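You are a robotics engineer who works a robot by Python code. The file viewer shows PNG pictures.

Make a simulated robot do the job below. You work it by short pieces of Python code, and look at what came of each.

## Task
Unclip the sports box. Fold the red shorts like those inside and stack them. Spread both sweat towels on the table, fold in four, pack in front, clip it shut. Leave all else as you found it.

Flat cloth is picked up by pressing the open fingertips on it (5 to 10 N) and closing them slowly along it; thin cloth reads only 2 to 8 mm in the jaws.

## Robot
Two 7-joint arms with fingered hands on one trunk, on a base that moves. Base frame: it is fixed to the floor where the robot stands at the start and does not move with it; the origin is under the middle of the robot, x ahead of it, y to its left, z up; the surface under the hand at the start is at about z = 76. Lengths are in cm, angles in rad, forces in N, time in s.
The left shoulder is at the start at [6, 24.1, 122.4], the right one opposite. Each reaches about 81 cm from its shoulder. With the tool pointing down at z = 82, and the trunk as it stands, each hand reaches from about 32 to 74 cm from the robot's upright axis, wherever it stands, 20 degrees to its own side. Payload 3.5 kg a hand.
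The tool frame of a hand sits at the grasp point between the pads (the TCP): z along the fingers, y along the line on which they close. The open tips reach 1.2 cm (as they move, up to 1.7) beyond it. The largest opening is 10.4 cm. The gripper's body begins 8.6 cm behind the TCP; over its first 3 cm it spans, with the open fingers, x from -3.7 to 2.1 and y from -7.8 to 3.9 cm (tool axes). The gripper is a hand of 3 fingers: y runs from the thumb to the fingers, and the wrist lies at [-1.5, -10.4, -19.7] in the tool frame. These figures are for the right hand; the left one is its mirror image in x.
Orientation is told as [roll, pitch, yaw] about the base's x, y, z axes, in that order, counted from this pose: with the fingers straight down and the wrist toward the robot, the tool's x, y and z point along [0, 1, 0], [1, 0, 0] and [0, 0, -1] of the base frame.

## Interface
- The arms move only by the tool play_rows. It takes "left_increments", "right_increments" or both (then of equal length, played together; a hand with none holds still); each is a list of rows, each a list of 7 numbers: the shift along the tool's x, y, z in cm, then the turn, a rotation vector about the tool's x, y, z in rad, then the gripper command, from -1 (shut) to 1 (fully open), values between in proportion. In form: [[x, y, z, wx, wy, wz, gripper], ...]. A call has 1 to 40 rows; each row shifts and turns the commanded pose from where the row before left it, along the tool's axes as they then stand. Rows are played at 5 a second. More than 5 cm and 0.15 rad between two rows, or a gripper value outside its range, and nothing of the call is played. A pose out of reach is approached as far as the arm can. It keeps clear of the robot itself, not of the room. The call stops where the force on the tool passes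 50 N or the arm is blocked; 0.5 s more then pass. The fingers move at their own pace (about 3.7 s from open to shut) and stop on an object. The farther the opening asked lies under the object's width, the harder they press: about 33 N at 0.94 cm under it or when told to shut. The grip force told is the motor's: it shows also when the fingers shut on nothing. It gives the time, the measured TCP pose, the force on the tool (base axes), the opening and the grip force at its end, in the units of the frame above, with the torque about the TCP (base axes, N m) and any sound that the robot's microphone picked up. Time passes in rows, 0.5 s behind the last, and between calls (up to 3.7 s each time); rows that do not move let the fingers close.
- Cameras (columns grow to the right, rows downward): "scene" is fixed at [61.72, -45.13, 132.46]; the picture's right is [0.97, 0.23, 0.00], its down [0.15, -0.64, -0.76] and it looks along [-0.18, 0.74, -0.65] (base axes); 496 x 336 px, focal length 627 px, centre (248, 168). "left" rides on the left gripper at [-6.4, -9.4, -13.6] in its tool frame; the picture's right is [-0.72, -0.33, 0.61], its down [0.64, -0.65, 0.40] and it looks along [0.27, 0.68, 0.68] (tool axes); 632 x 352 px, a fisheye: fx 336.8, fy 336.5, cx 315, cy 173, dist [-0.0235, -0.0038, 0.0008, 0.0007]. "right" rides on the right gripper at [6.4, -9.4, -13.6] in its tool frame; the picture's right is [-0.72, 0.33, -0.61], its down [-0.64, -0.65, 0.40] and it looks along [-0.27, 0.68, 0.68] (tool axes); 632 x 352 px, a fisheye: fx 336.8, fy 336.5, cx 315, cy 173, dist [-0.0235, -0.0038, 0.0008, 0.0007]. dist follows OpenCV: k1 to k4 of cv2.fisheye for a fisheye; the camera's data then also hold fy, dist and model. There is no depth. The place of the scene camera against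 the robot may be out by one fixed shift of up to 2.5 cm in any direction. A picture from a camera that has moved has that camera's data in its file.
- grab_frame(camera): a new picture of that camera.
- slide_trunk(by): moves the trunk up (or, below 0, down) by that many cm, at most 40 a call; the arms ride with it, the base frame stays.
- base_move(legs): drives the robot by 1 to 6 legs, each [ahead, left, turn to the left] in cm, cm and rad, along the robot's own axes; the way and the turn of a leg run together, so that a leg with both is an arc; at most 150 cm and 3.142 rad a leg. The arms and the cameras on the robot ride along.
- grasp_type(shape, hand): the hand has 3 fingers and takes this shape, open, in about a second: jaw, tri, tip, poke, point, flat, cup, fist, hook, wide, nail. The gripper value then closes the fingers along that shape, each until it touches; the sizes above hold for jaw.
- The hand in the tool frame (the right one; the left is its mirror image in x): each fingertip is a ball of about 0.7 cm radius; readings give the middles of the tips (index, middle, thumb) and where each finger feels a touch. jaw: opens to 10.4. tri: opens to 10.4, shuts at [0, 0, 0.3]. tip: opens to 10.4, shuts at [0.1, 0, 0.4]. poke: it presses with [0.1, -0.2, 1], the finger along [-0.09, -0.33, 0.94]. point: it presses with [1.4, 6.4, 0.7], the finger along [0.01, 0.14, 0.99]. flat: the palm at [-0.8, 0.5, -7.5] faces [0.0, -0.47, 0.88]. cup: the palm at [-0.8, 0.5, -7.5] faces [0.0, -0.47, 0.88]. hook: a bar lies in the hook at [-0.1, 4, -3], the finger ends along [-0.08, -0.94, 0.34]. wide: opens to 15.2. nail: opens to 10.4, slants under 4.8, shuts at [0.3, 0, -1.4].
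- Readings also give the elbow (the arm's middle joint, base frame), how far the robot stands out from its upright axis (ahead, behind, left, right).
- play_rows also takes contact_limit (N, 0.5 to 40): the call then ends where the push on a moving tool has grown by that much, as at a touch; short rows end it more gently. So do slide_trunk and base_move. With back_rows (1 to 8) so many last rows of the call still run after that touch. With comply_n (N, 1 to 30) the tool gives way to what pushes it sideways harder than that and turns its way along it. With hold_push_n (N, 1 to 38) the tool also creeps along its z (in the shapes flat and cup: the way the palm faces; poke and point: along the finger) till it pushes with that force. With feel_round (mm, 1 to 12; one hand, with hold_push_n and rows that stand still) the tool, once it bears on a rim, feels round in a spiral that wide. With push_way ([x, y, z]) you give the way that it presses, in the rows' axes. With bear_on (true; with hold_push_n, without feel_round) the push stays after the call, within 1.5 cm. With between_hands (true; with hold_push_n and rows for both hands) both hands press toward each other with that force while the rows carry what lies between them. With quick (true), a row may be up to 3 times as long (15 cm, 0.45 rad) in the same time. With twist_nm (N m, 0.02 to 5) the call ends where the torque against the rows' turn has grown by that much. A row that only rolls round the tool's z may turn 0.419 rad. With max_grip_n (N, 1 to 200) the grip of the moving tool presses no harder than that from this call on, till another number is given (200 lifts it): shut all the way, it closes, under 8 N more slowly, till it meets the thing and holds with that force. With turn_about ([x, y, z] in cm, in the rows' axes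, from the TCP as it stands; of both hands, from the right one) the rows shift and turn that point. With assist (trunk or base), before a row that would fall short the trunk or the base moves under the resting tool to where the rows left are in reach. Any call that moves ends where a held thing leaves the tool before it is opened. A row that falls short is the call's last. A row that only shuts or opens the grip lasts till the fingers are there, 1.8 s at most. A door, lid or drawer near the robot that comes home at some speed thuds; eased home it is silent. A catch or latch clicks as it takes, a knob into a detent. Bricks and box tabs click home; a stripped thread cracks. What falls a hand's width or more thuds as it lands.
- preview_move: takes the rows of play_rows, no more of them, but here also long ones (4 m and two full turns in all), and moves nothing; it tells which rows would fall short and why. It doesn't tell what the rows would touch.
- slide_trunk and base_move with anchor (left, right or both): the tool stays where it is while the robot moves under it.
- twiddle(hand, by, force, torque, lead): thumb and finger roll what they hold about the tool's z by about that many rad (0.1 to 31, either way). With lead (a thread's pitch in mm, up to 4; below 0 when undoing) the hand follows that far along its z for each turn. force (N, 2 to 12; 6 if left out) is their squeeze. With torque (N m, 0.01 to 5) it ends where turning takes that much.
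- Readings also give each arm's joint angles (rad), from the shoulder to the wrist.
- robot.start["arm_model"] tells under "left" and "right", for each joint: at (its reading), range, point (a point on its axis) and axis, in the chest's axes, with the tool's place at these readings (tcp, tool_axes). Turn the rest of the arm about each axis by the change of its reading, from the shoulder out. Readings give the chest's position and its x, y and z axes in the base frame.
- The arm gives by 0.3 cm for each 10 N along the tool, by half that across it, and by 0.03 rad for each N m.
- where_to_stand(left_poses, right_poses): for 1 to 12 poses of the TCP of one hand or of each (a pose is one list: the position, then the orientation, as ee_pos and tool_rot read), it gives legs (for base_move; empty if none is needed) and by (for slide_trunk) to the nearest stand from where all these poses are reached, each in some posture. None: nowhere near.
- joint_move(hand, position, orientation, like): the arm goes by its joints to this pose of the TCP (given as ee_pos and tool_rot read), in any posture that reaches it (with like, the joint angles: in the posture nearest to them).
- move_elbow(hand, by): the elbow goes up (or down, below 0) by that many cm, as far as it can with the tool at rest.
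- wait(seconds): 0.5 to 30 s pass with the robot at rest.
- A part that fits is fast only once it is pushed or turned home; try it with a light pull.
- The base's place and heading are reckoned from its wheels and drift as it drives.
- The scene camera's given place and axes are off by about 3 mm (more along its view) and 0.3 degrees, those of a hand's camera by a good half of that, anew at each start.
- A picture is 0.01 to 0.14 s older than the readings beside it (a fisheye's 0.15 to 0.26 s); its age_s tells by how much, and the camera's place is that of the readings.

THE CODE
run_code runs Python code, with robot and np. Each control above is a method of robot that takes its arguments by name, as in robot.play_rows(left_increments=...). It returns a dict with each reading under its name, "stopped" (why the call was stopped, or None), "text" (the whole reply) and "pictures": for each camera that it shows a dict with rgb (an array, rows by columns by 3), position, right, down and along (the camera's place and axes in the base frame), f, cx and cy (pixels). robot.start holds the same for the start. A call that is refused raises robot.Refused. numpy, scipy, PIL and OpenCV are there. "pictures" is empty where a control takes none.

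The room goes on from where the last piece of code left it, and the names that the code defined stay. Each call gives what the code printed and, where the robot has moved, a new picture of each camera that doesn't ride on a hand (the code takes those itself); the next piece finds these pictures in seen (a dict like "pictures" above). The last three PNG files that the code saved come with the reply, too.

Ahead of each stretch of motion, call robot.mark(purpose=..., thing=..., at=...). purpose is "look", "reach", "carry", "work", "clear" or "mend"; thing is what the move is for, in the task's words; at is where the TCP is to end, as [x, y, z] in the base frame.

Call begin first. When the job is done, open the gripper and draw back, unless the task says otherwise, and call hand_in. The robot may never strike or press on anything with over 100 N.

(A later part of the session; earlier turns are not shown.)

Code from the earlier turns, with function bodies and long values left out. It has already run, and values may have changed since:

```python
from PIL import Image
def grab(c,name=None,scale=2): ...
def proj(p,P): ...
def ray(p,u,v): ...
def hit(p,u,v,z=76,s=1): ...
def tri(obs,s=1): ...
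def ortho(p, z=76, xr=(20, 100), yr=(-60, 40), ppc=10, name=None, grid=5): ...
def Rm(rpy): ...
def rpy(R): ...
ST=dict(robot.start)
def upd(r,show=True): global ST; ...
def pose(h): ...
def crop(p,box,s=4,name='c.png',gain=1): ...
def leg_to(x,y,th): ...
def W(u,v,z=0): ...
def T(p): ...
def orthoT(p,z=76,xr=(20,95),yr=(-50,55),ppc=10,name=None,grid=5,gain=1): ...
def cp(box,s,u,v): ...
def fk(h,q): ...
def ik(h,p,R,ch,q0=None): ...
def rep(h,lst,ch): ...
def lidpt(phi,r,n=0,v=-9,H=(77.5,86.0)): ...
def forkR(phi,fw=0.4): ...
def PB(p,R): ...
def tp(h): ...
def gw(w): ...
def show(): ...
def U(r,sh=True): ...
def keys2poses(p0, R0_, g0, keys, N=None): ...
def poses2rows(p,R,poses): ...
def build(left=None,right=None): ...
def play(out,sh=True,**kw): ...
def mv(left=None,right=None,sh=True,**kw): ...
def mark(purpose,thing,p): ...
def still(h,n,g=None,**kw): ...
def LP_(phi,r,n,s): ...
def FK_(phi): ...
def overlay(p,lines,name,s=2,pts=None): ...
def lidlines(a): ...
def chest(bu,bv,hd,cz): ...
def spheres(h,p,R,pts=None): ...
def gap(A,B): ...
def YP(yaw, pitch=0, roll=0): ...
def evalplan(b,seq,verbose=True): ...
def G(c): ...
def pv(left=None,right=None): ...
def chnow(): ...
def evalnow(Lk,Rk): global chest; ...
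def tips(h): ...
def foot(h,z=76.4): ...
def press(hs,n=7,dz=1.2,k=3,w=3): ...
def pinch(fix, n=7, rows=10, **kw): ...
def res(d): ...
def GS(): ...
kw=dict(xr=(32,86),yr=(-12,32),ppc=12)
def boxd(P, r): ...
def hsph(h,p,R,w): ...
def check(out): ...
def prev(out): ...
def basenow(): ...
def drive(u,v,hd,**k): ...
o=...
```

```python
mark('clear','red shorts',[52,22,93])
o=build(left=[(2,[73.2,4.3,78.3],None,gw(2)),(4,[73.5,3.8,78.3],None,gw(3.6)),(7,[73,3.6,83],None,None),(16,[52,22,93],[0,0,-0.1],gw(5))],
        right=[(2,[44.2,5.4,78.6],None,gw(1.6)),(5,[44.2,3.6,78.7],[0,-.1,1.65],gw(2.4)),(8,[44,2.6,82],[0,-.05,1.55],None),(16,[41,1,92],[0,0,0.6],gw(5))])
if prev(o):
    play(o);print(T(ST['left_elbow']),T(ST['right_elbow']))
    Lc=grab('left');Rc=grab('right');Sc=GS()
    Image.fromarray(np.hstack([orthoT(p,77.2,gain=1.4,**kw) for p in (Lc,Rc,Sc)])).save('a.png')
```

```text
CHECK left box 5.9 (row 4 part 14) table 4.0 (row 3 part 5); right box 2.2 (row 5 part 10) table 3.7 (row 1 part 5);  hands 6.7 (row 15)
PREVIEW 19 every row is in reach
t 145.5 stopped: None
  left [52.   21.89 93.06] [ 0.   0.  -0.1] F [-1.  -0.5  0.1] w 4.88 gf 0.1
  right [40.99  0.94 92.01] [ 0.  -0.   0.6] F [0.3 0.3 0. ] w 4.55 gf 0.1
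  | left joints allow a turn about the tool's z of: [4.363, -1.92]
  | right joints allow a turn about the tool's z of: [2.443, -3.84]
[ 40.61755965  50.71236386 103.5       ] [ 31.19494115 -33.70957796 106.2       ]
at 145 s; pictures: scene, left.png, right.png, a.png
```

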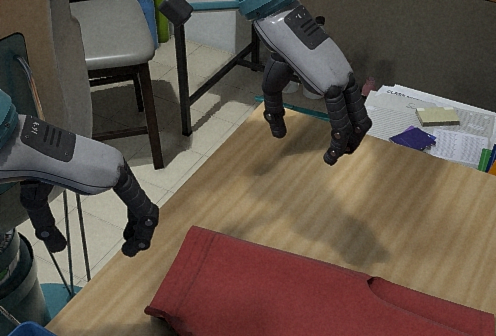

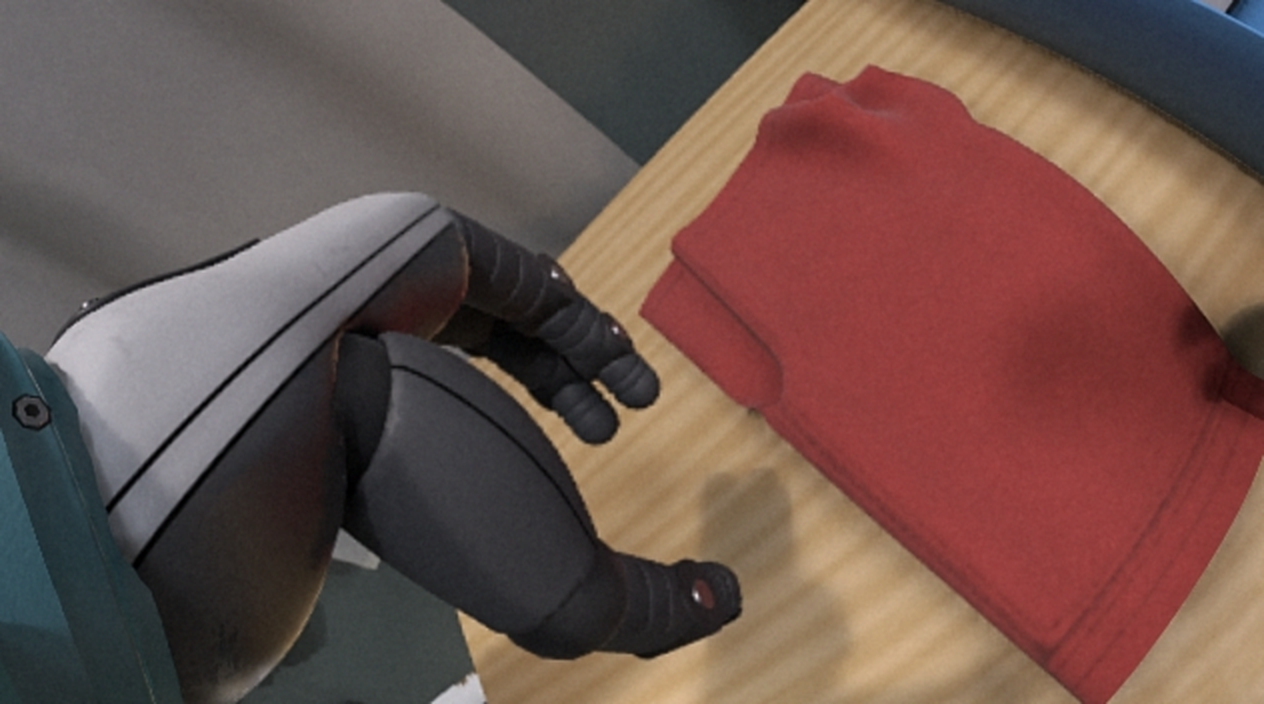

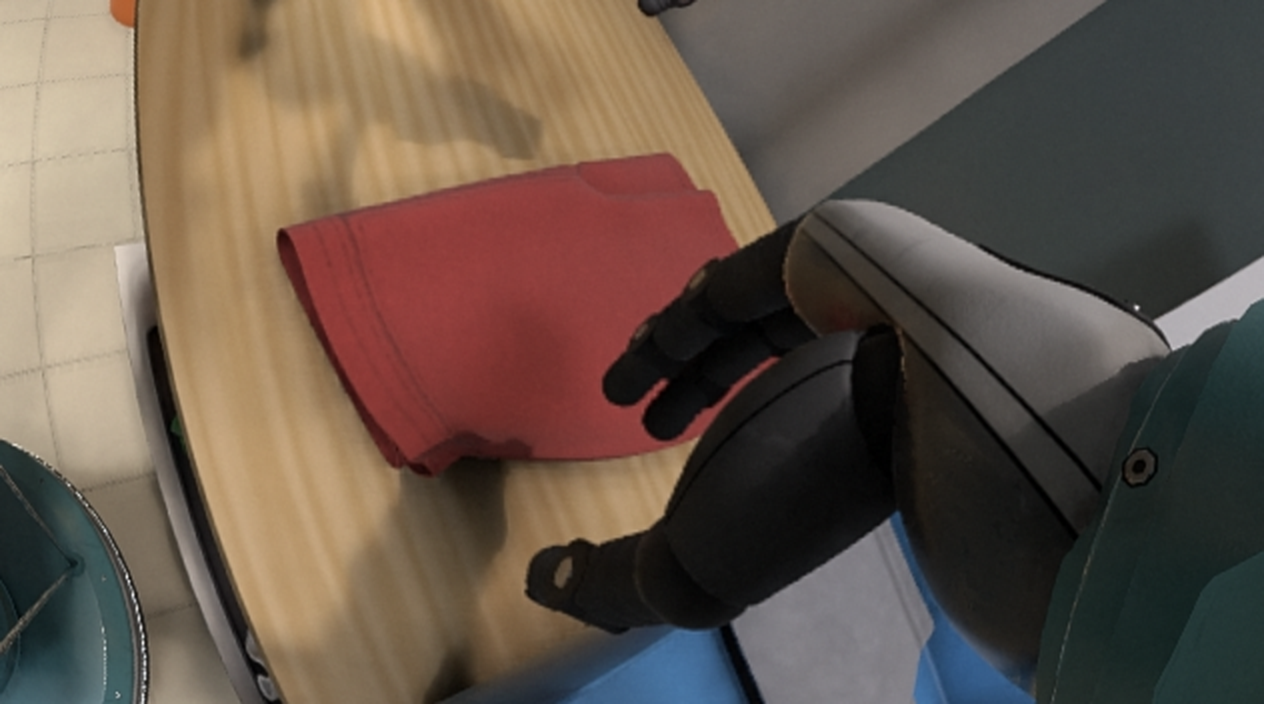

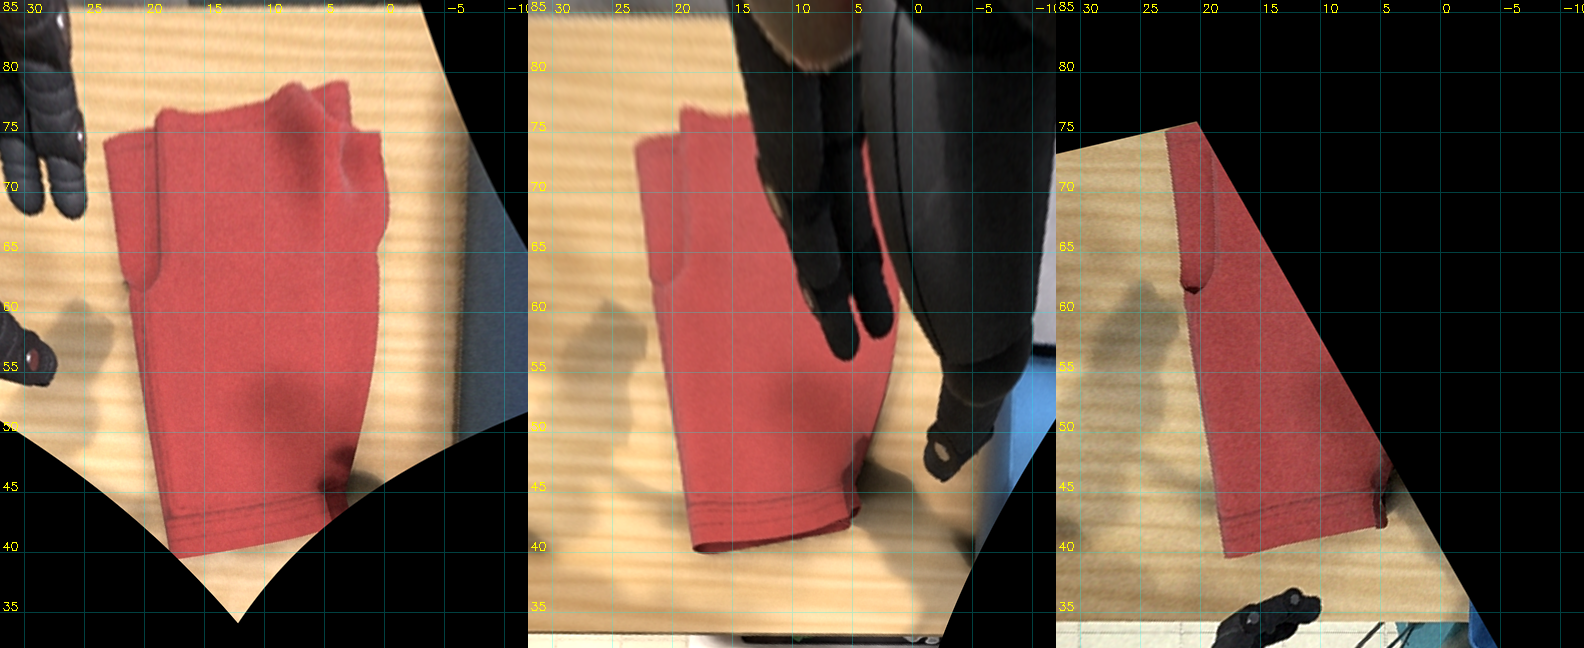

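```python
E=np.array([np.cos(.172),np.sin(.172),0]);WB=np.array([40.9,11.4,0])
def SP(s,z,lat=0): return WB+E*s+np.array([-E[1],E[0],0])*lat+np.array([0,0,z])
mark('reach','red shorts',SP(2.3,79))
o=build(left=[(7,SP(4,86,1.5),[0,-.08,.1],gw(3.8)),(12,SP(2.3,79.4,-.2),[0,-.08,.172],None)],right=[(7,[42,-15,97],[0,0,0.3],gw(6))])
pv([(SP(2.3,79.4),[0,-.08,.172]),(SP(4,77.4),[0,-.08,.172]),(SP(10,88),[0,-.08,.172]),(SP(20,92),[0,0,.172]),(SP(35.5,80),[0,.15,.172]),(SP(42,79),[0,0,.172])],[([42,-15,97],[0,0,0.3])]*6)
if prev(o):
    play(o);print(T(ST['left_elbow']),T(ST['right_elbow']))
    Lc=G('left');Rc=grab('right');overlay(Lc,[],'a.png',pts=foot('left',76.6))
```

```text
left hand would fall short: row 1, 2, 3 (row 1: joint 4 at its end (1 is at the shoulder); short by 18.9 cm and 0.279 rad; another posture of the arm reaches the last pose; with assist the robot looks for a place from which the rows are in reach)
CHECK left box 10.2 (row 11 part 14) table 4.8 (row 11 part 5); right box 6.5 (row 2 part 2) table 18.4 (row 0 part 5);  hands 11.5 (row 0)
PREVIEW 12 left hand would fall short: row 1, 2, 3, 4, 5, 6, 7, 8, 9, 11 (row 1: joint 4 at its end (1 is at the shoulder); short by 2.1 cm and 0.035 rad; another posture of the arm reaches the last pose; with assist the robot looks for a place from which the rows are in reach)
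at 145 s; pictures: scene
```

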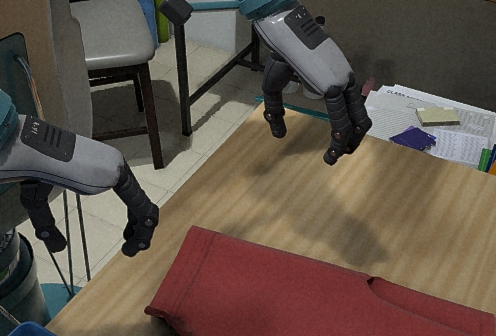

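```python
r=U(robot.slide_trunk(by=7,anchor='both'));print(ST['chest position'],ST['left_joint angles'])
o=build(left=[(7,SP(4,86,1.5),[0,-.08,.1],gw(3.8)),(12,SP(2.3,79.4,-.2),[0,-.08,.172],None)],right=[(7,[42,-15,97],[0,0,0.3],gw(6))])
pv([(SP(4,86,1.5),[0,-.08,.1]),(SP(2.3,79.4),[0,-.08,.172]),(SP(4,77.4),[0,-.08,.172]),(SP(10,88),[0,-.08,.172]),(SP(20,92),[0,0,.172]),(SP(35.5,80),[0,.05,.172]),(SP(42,79),[0,-.25,.172])],[([42,-15,97],[0,0,0.3])]*7)
if prev(o):
    play(o);print(T(ST['left_elbow']),T(ST['right_elbow']))
    Lc=G('left');Rc=grab('right');overlay(Lc,[],'a.png',pts=foot('left',76.6))
```

```text
t 147.3 stopped: None
  left [52.02 21.88 92.95] [ 0.   0.  -0.1] F [ 0.   0.  -1.2] w 4.88 gf 0.0
  right [41.    0.97 91.97] [ 0.  -0.   0.6] F [-0.3  0.6 -0.2] w 4.55 gf 0.1
[10.57, 5.35, 116.98] [1.112, 1.077, -1.049, 2.412, 0.721, -1.623, 1.332]
every row is in reach
CHECK left box 10.2 (row 11 part 14) table 4.8 (row 11 part 5); right box 6.5 (row 2 part 2) table 18.4 (row 0 part 5);  hands 11.4 (row 0)
PREVIEW 12 every row is in reach
t 150.2 stopped: None
  left [43.21 11.58 79.48] [-0.   -0.08  0.17] F [-0.3  0.4 -0.2] w 3.89 gf 0.0
  right [ 42.01 -14.99  97.08] [-0.    0.    0.31] F [0.2 0.4 0.4] w 6.14 gf 0.0
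  | left joints allow a turn about the tool's z of: [1.92, -0.698]
  | right joints allow a turn about the tool's z of: [2.094, -3.665]
[ 41.27237293  37.04849839 100.1       ] [ 17.30482658 -42.868438   113.9       ]
at 150 s; pictures: scene, right.png, a.png
```

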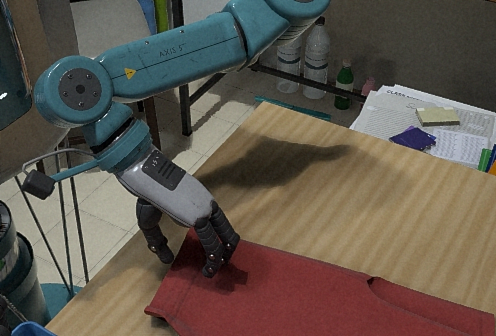

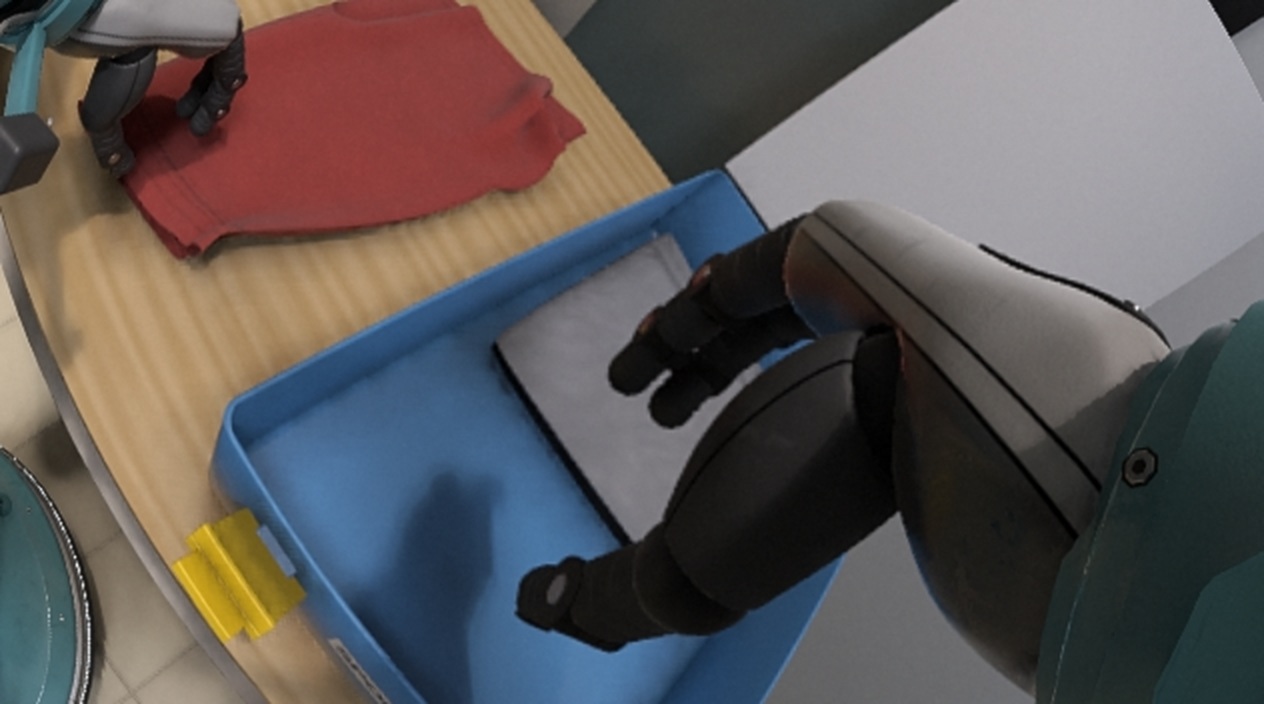

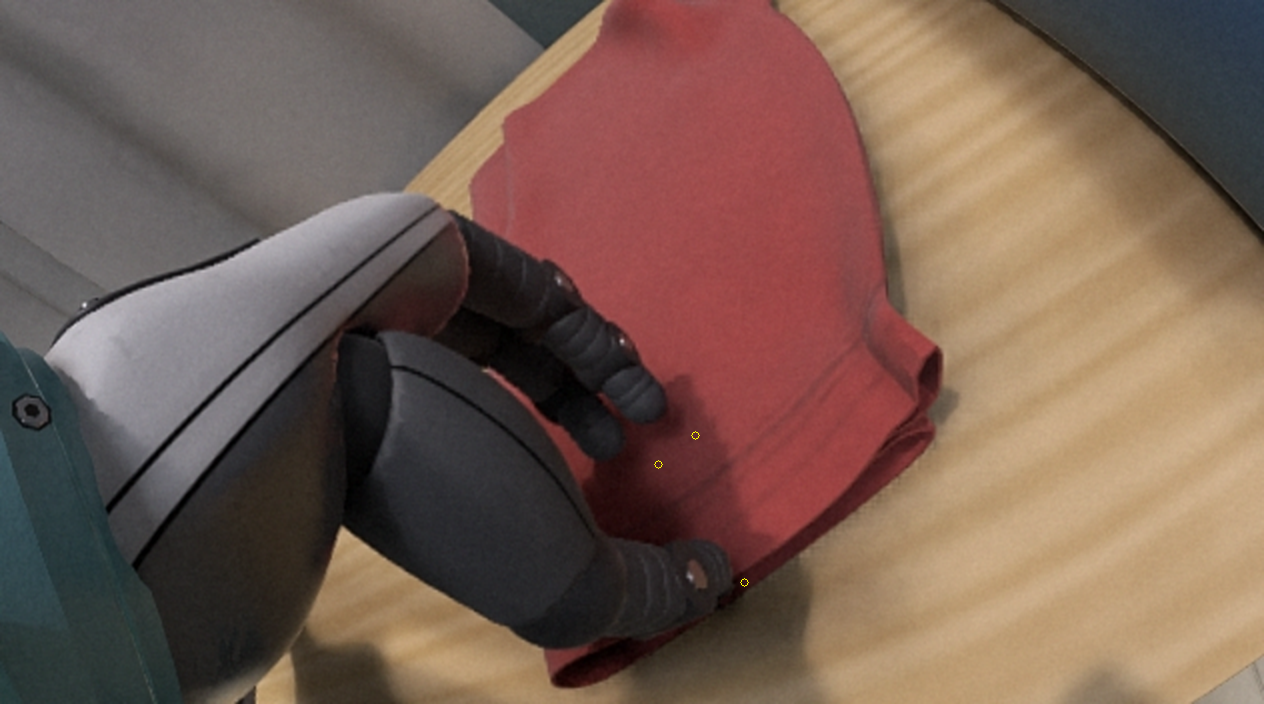

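```python
mark('work','red shorts',SP(4,77.5))
r=mv(left=[(2,SP(2.2,78.3,-.2),None,None)],sh=False)
r=press(('left',),7,dz=0.6,k=2,w=3)
r=pinch({'left':1},rows=9)
print(ST['left_fingertips'])
Lc=grab('left');Rc=grab('right')
```

```text
| left joints allow a turn about the tool's z of: [1.92, -0.698]
t 152.3 stopped: None
  left [43.14 11.52 77.42] [-0.   -0.08  0.17] F [-1.7  1.3 10. ] w 3.81 gf 0.0
  right [ 41.98 -14.99  97.07] [-0.01  0.    0.31] F [ 0.   0.6 -0.1] w 6.14 gf 0.0
  | left_mean force: [-1.67, 1.36, 8.29]
  | left_touch: [-, -, [-0.28, -3.15, 1.17]]
  | right_mean force: [0.32, 0.45, -0.03]
  | left joints allow a turn about the tool's z of: [1.92, -0.698]
t 155.1 stopped: None
  left [44.79 11.78 77.49] [-0.   -0.08  0.17] F [-2.2  0.1  6.9] w 0.7 gf 33.0
  right [ 41.97 -14.99  97.1 ] [-0.01  0.    0.31] F [0.  0.3 0.2] w 6.14 gf 0.0
  | left_mean force: [-2.54, 0.32, 7.31]
  | right_mean force: [0.07, 0.35, 0.31]
  | left joints allow a turn about the tool's z of: [1.745, -0.873]
[[-0.63, 1.0, 0.36], [1.16, 0.83, 0.16], [-0.31, -0.57, -0.05]]
at 155 s; pictures: scene, left.png, right.png
```

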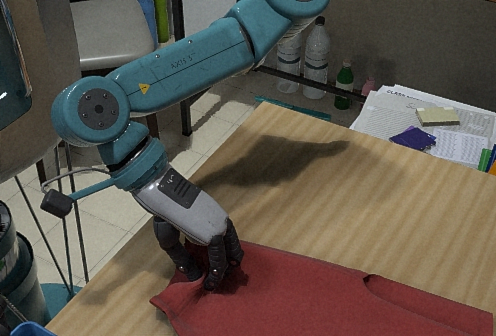

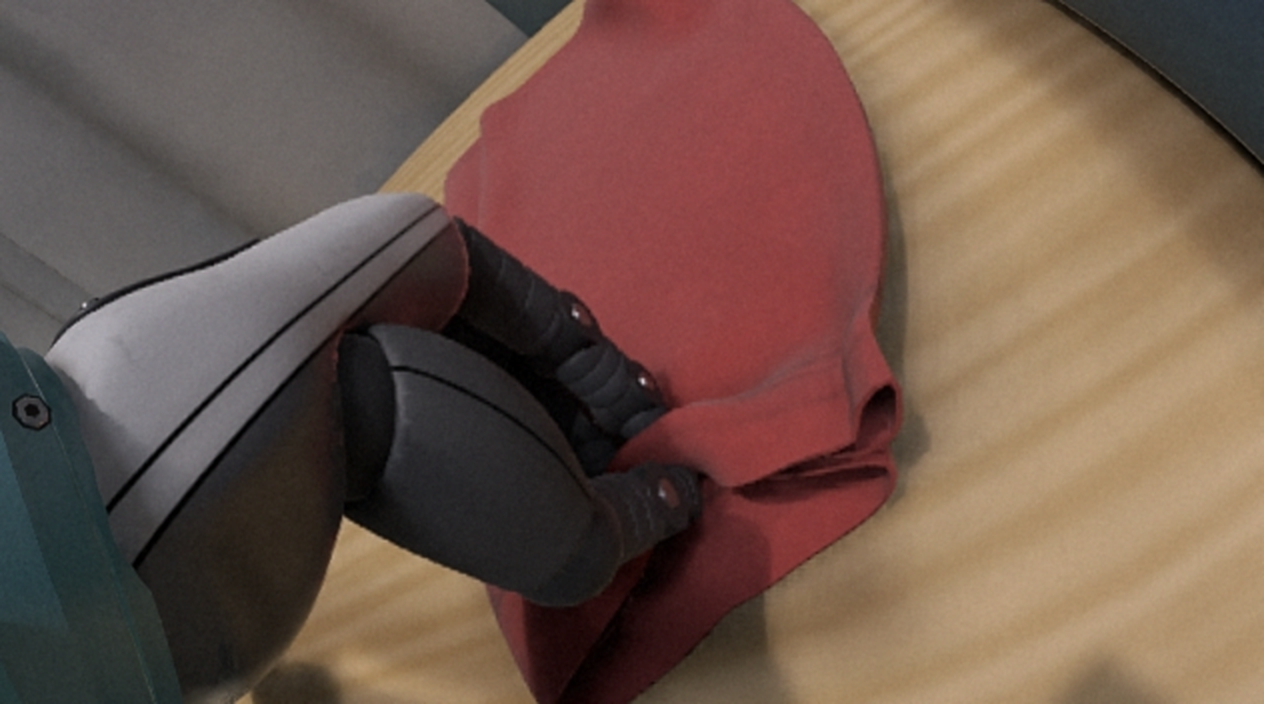

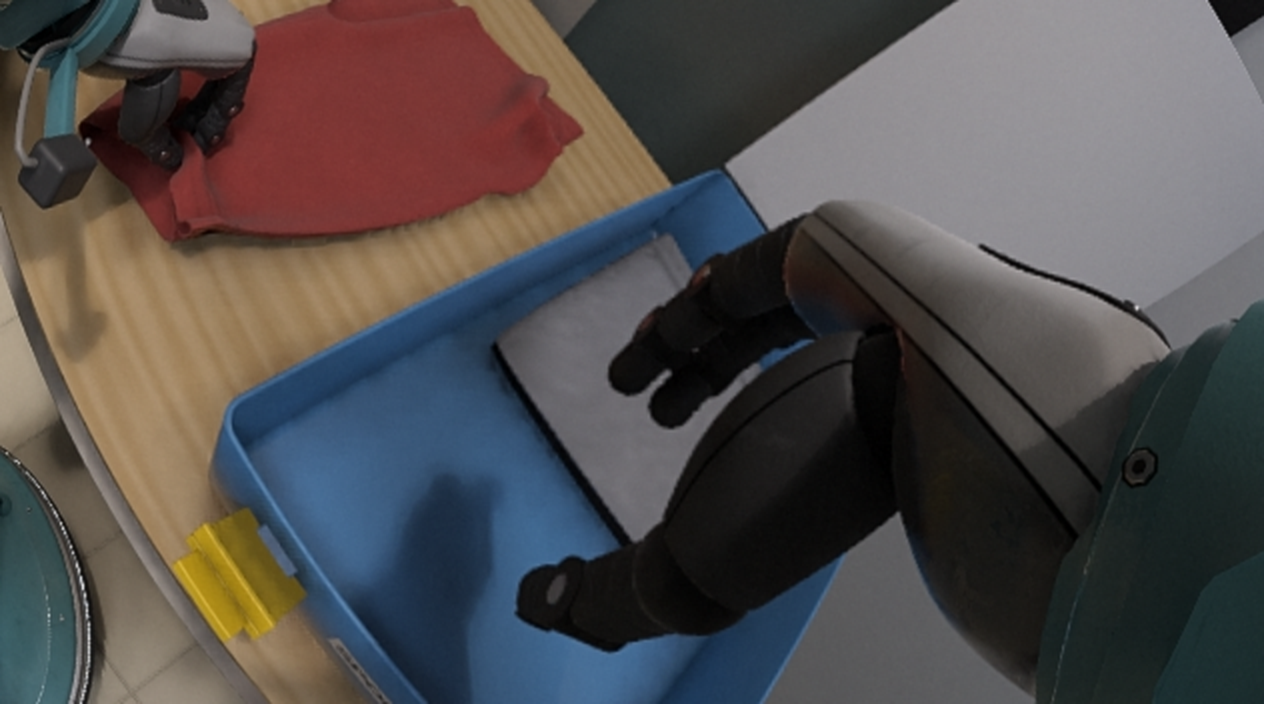

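```python
mark('work','red shorts',SP(20,91.5))
o=build(left=[(4,SP(6,83,-.2),[0,-.1,.172],None),(8,SP(12,88.7,-.2),[0,-.05,.172],None),(12,SP(20,91.3,-.2),[0,.05,.172],None)])
if prev(o):
    play(o);Lc=grab('left');Rc=grab('right')
```

```text
CHECK left box 9.7 (row 0 part 14) table 4.3 (row 0 part 5);  hands 15.1 (row 7)
PREVIEW 12 every row is in reach
t 158.0 stopped: None
  left [60.71 14.7  91.01] [-0.    0.05  0.17] F [-0.6 -0.1 -0.5] w 0.3 gf 32.4
  right [ 42.   -14.99  97.08] [-0.01  0.    0.31] F [-0.   0.1  0.4] w 6.14 gf 0.1
  | left joints allow a turn about the tool's z of: [3.142, -2.094]
at 159 s; pictures: scene, left.png, right.png
```

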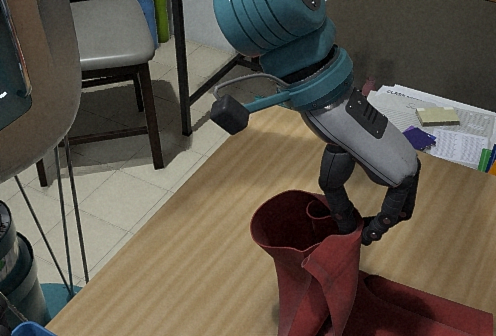

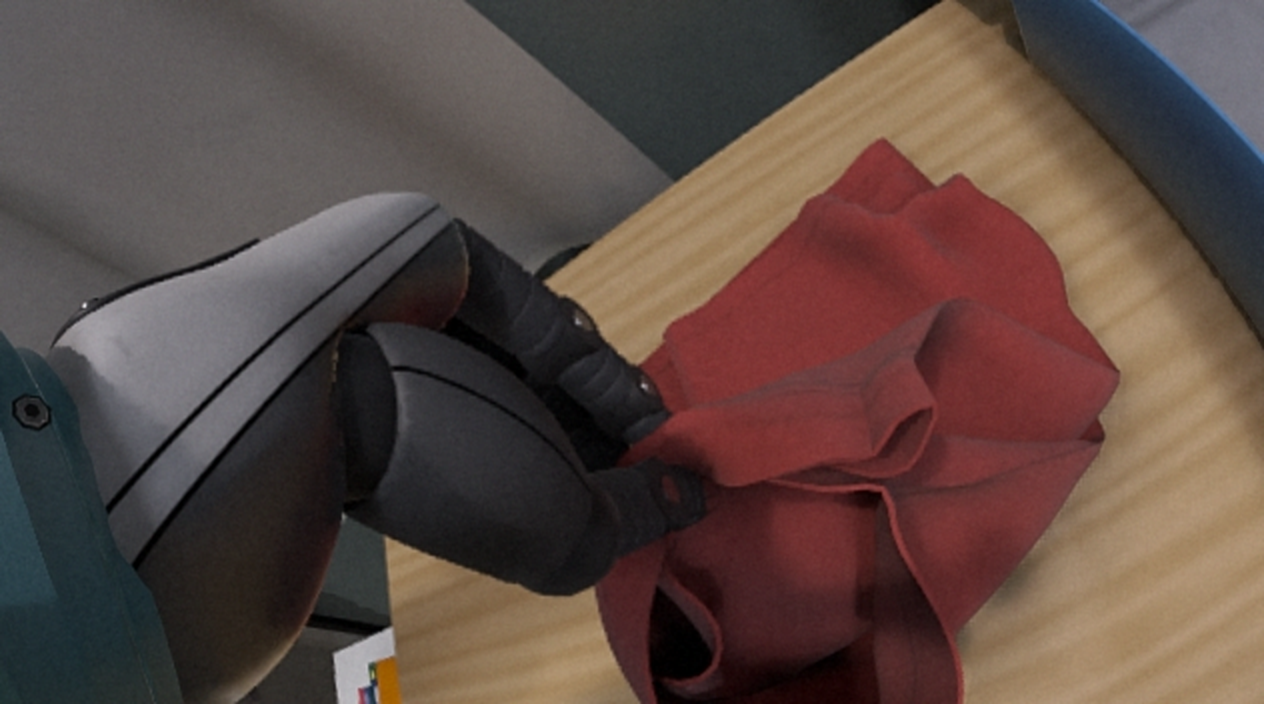

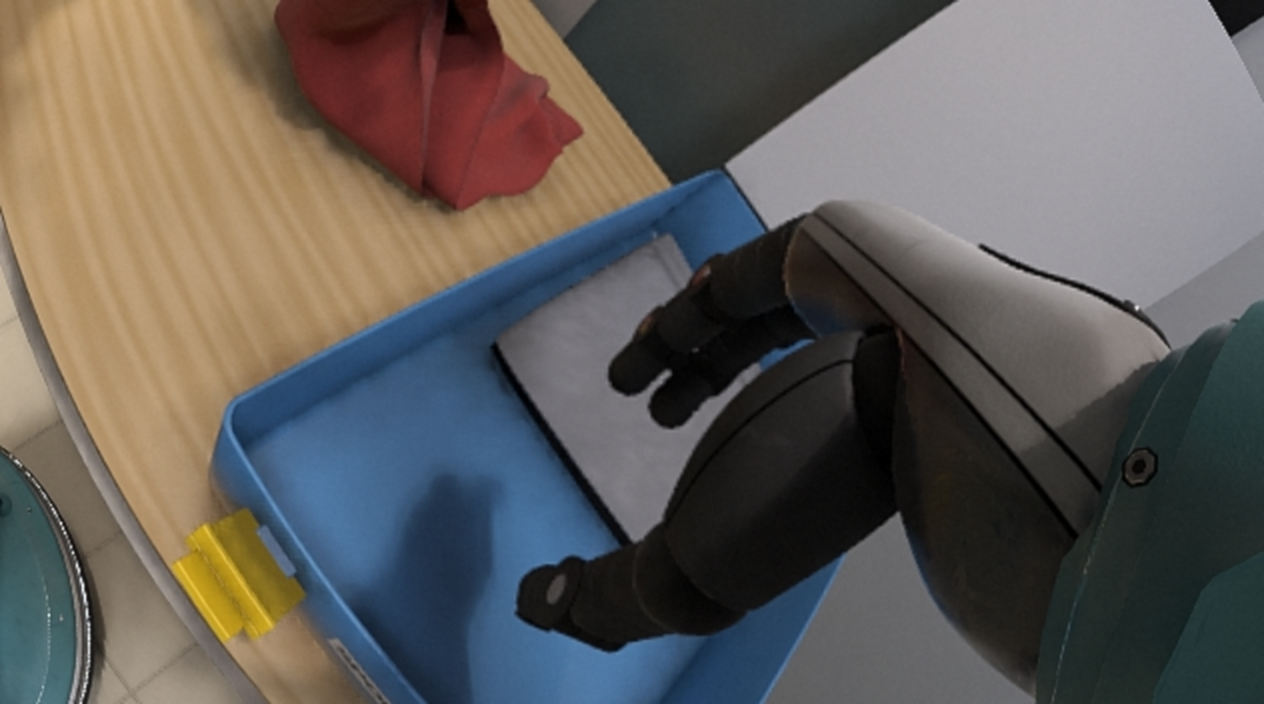

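```python
mark('work','red shorts',SP(35,80))
o=build(left=[(5,SP(28,88.5,-.2),[0,.1,.172],None),(10,SP(33.3,83.3,-.2),[0,.1,.172],None),(14,SP(35.3,80,-.2),[0,.08,.172],None)])
if prev(o):
    play(o);Lc=grab('left');Rc=grab('right');Sc=GS()
    Image.fromarray(np.hstack([orthoT(p,78,gain=1.4,**kw) for p in (Lc,Rc,Sc)])).save('a.png')
```

```text
CHECK left box 16.7 (row 13 part 14) table 5.7 (row 13 part 3);  hands 19.4 (row 0)
PREVIEW 14 every row is in reach
t 161.9 stopped: None
  left [75.59 17.41 79.81] [0.   0.09 0.18] F [-0.6 -0.3 -0.2] w 0.3 gf 32.7
  right [ 42.02 -15.    97.08] [-0.01  0.    0.31] F [0.  0.3 0.2] w 6.14 gf 0.0
  | left joints allow a turn about the tool's z of: [1.047, -0.524]
at 162 s; pictures: scene, left.png, right.png, a.png
```

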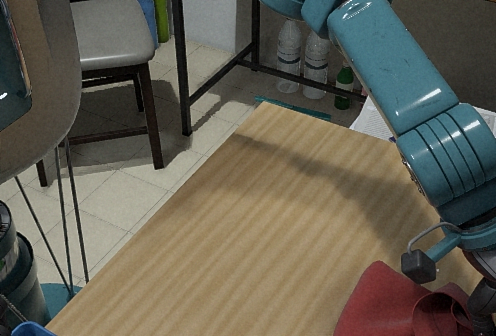

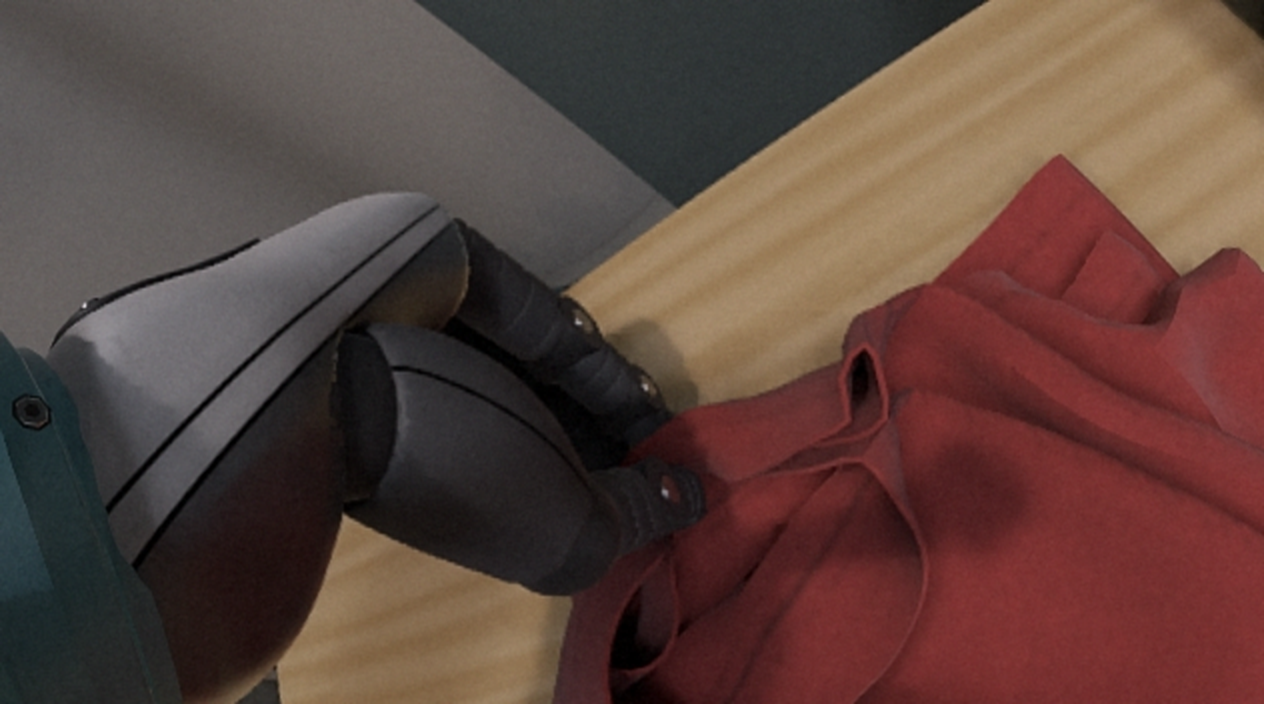

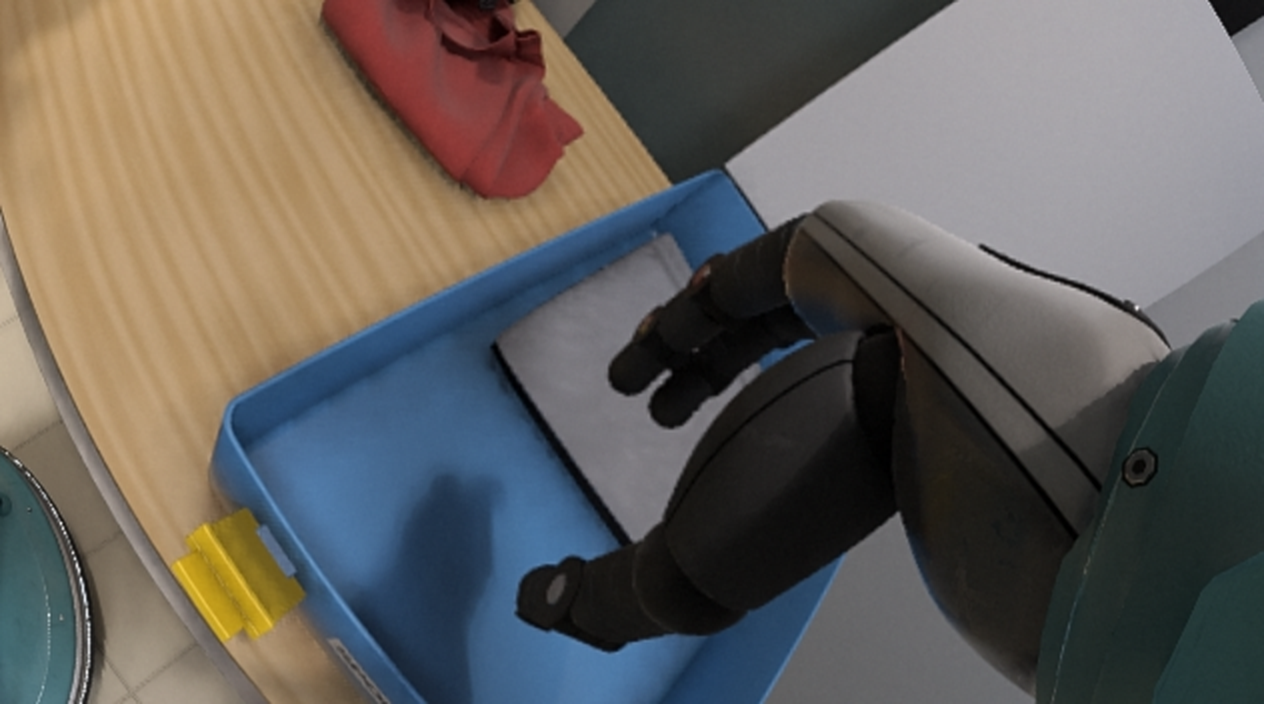

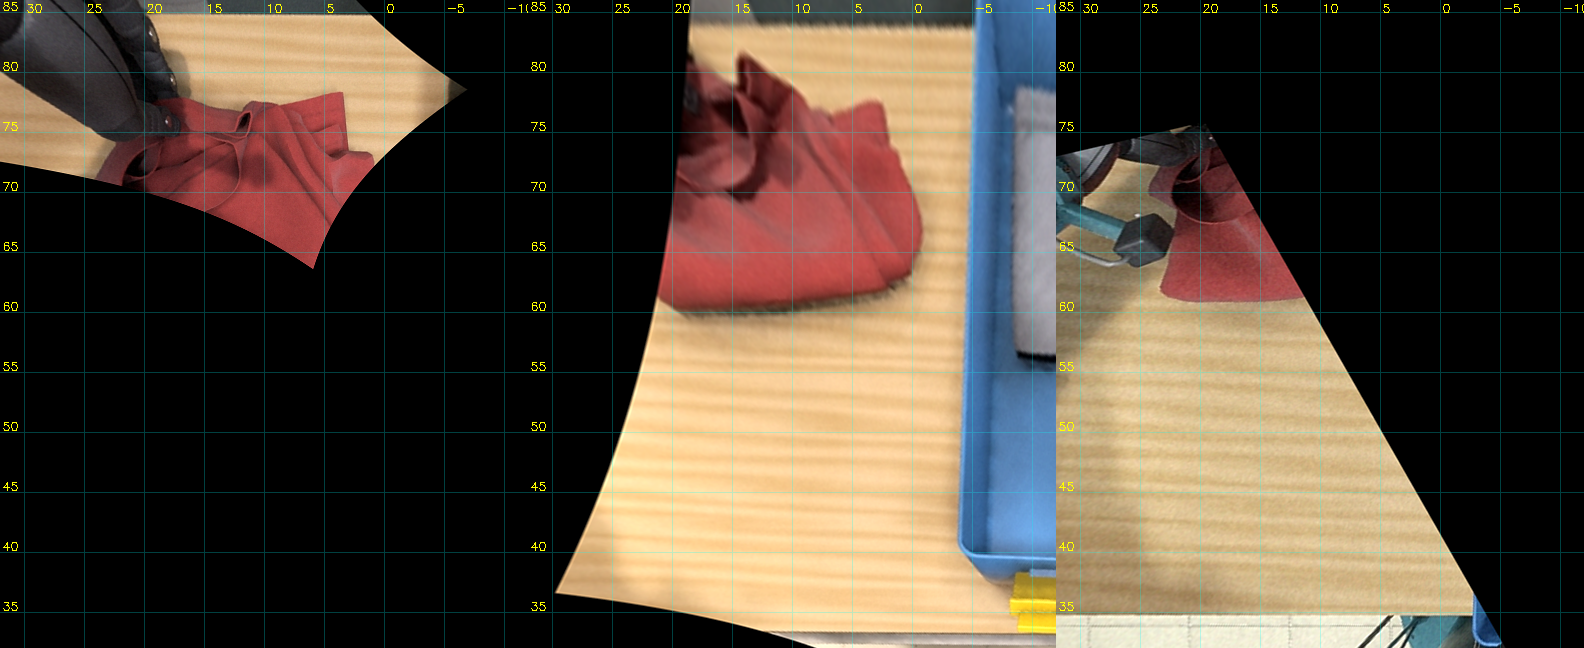

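```python
mark('clear','red shorts',SP(30,92))
o=build(left=[(2,SP(36,79.8,-.2),[0,0,.172],gw(1.8)),(5,SP(38,79.6,-.2),[0,-.15,.172],gw(3.2)),(11,SP(42.5,79.2,-.2),[0,-.35,.172],None),(14,SP(42.5,85,-.2),[0,-.35,.172],None),(20,SP(27,93,3),[0,-.1,.1],gw(3))])
if prev(o):
    play(o);Lc=grab('left');Rc=grab('right');Sc=GS()
    Image.fromarray(np.hstack([orthoT(p,78,gain=1.4,**kw) for p in (Lc,Rc,Sc)])).save('a.png')
```

```text
CHECK left box 14.9 (row 10 part 14) table 3.6 (row 10 part 5);  hands 24.0 (row 19)
PREVIEW 20 every row is in reach
t 166.4 stopped: None
  left [66.96 19.04 93.07] [-0.   -0.11  0.1 ] F [-0.1 -0.9 -0.7] w 3.18 gf 0.1
  right [ 42.02 -15.01  97.08] [-0.01  0.    0.31] F [-0.1  0.5 -0.4] w 6.14 gf 0.1
  | left joints allow a turn about the tool's z of: [2.618, -2.269]
at 166 s; pictures: scene, left.png, right.png, a.png
```

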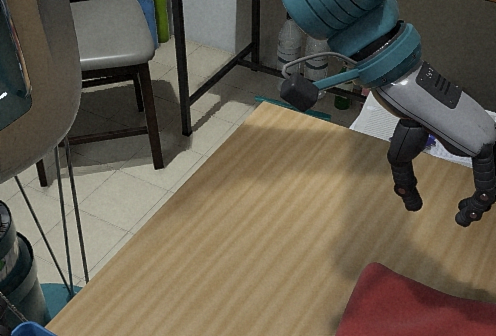

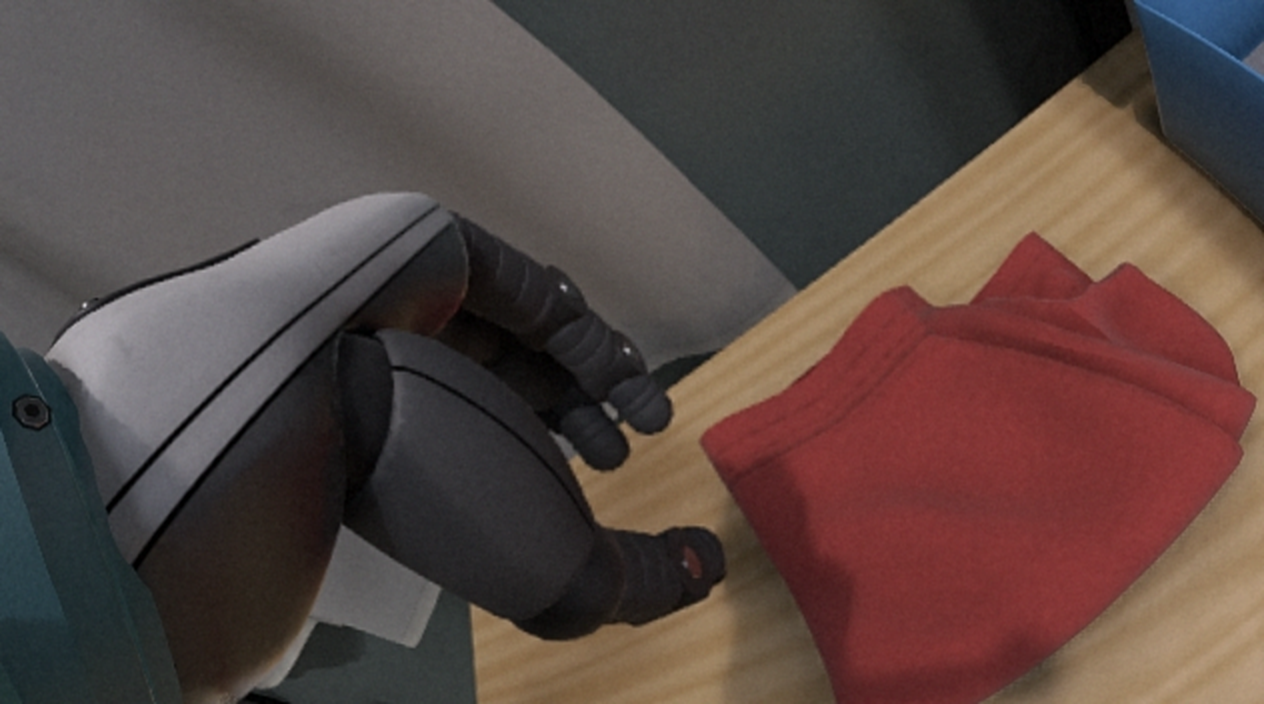

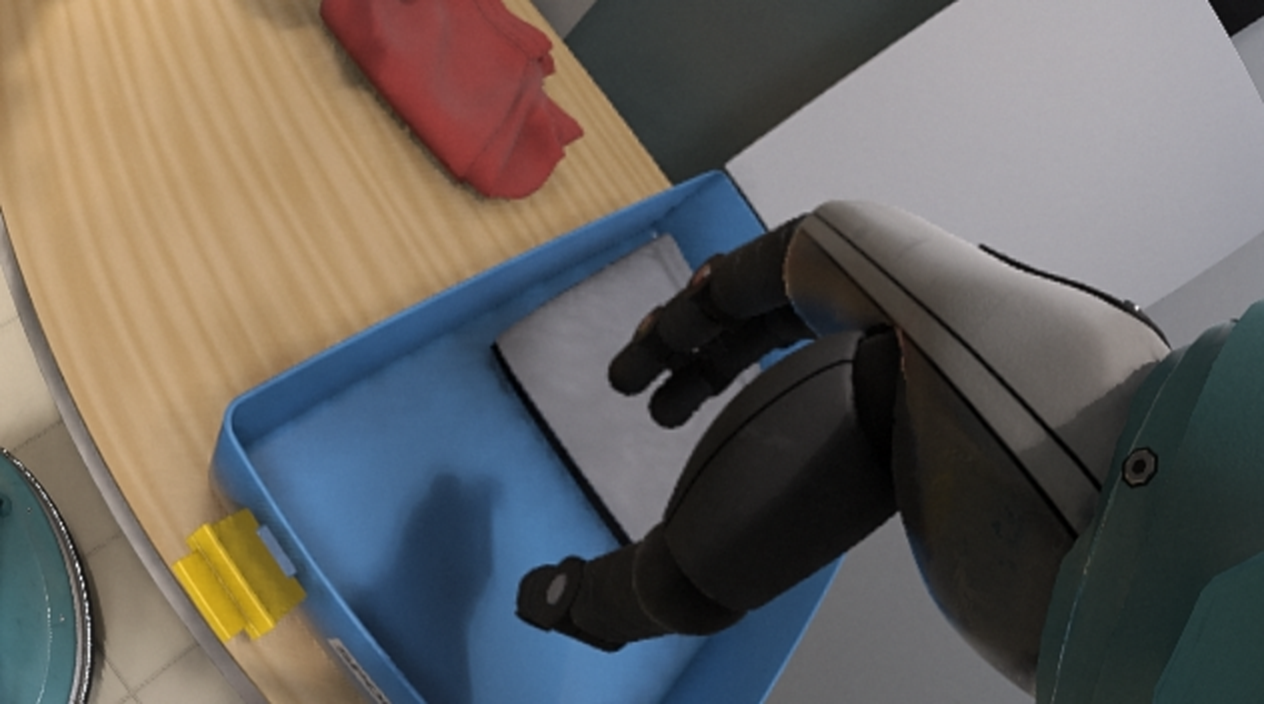

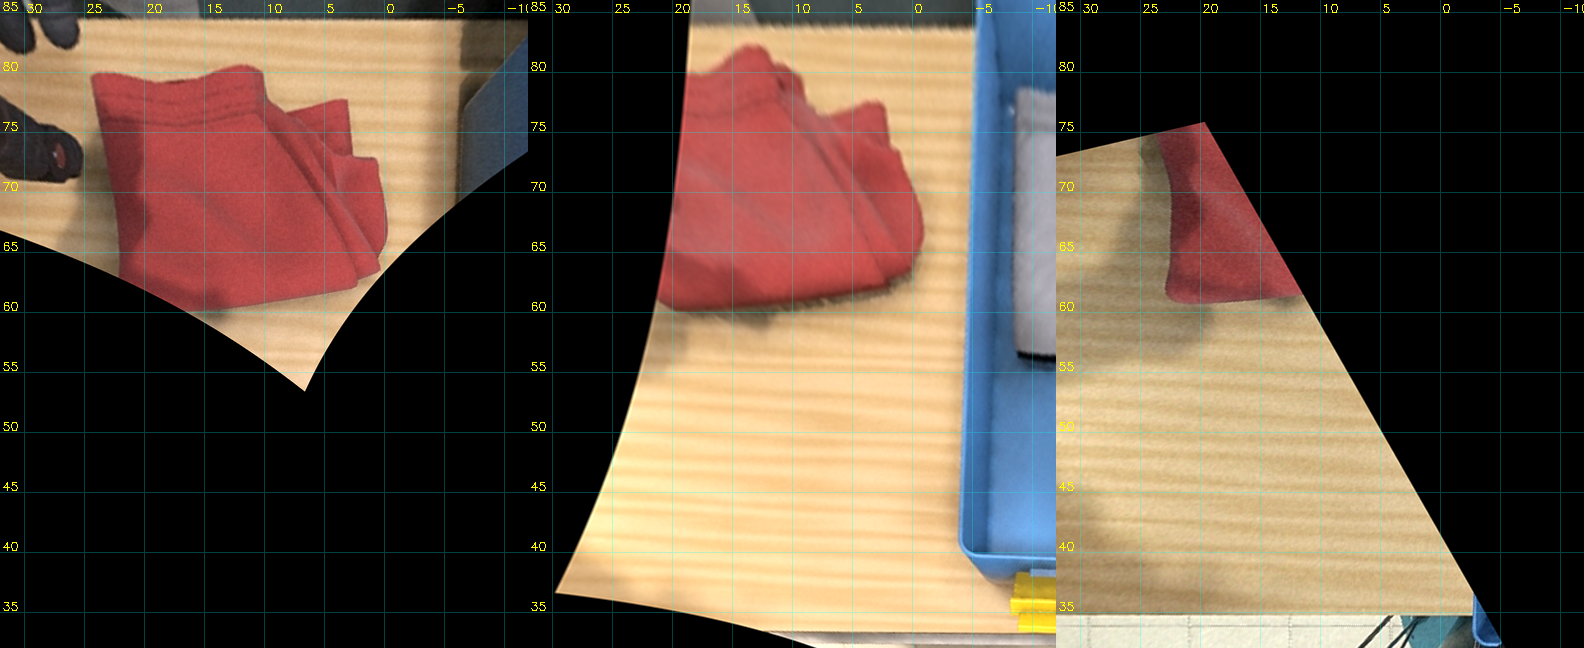

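```python
def twopt(h,F,Tb,yaw=None):
    # tool pose from the finger-ball and thumb-ball centres
    F=np.array(F,float);Tb=np.array(Tb,float);d=F-Tb;L=np.linalg.norm(d)
    yaw=np.arctan2(d[1],d[0]) if yaw is None else yaw;R=Rm([0,-np.arcsin(d[2]/L),yaw])
    return (F+Tb)/2-0.32*R[:,2],R,max(L-1.4,0)
EY=0.15;E2=np.array([np.cos(EY),np.sin(EY),0]);F0=np.array([60.4,12,0])
Z=np.array([0,0,1.])
p,R,w=twopt('right',F0+E2*4.8+Z*78.0,F0-E2*1.6+Z*76.9);print(p,rpy(R),w)
mark('reach','red shorts',p)
o=build(left=[(9,[57,33,98],[0,-.05,-.45],gw(5))],right=[(8,[55,3,93],[0,-.12,.2],gw(w)),(15,p+Z*5,R,None)])
if prev(o):
    play(o);Lc=grab('left');Rc=G('right');overlay(Rc,[],'b.png',pts=[F0+E2*4.8+Z*79.5,F0-E2*1.6+Z*76.1,F0+Z*77.7]);Sc=GS()
    Image.fromarray(np.hstack([orthoT(p_,78,gain=1.4,**kw) for p_ in (Lc,Rc,Sc)])).save('a.png')
```

```text
[61.9284372  12.23100069 77.76537565] [ 1.38777878e-17 -1.70211925e-01  1.50000000e-01] 5.093843238021689
CHECK left box 27.2 (row 0 part 14) table 19.0 (row 0 part 5); right box 8.6 (row 4 part 2) table 7.7 (row 14 part 5);  hands 15.3 (row 14)
PREVIEW 15 every row is in reach
t 169.9 stopped: None
  left [57.02 32.89 98.08] [ 0.   -0.04 -0.44] F [-0.2  0.6 -0.4] w 4.96 gf 0.1
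  right [61.93 12.17 82.79] [-0.   -0.17  0.15] F [ 0.5 -0.2  0. ] w 5.03 gf 0.1
  | left joints allow a turn about the tool's z of: [3.316, -2.618]
  | right joints allow a turn about the tool's z of: [0.349, -0.698]
at 170 s; pictures: scene, left.png, b.png, a.png
```

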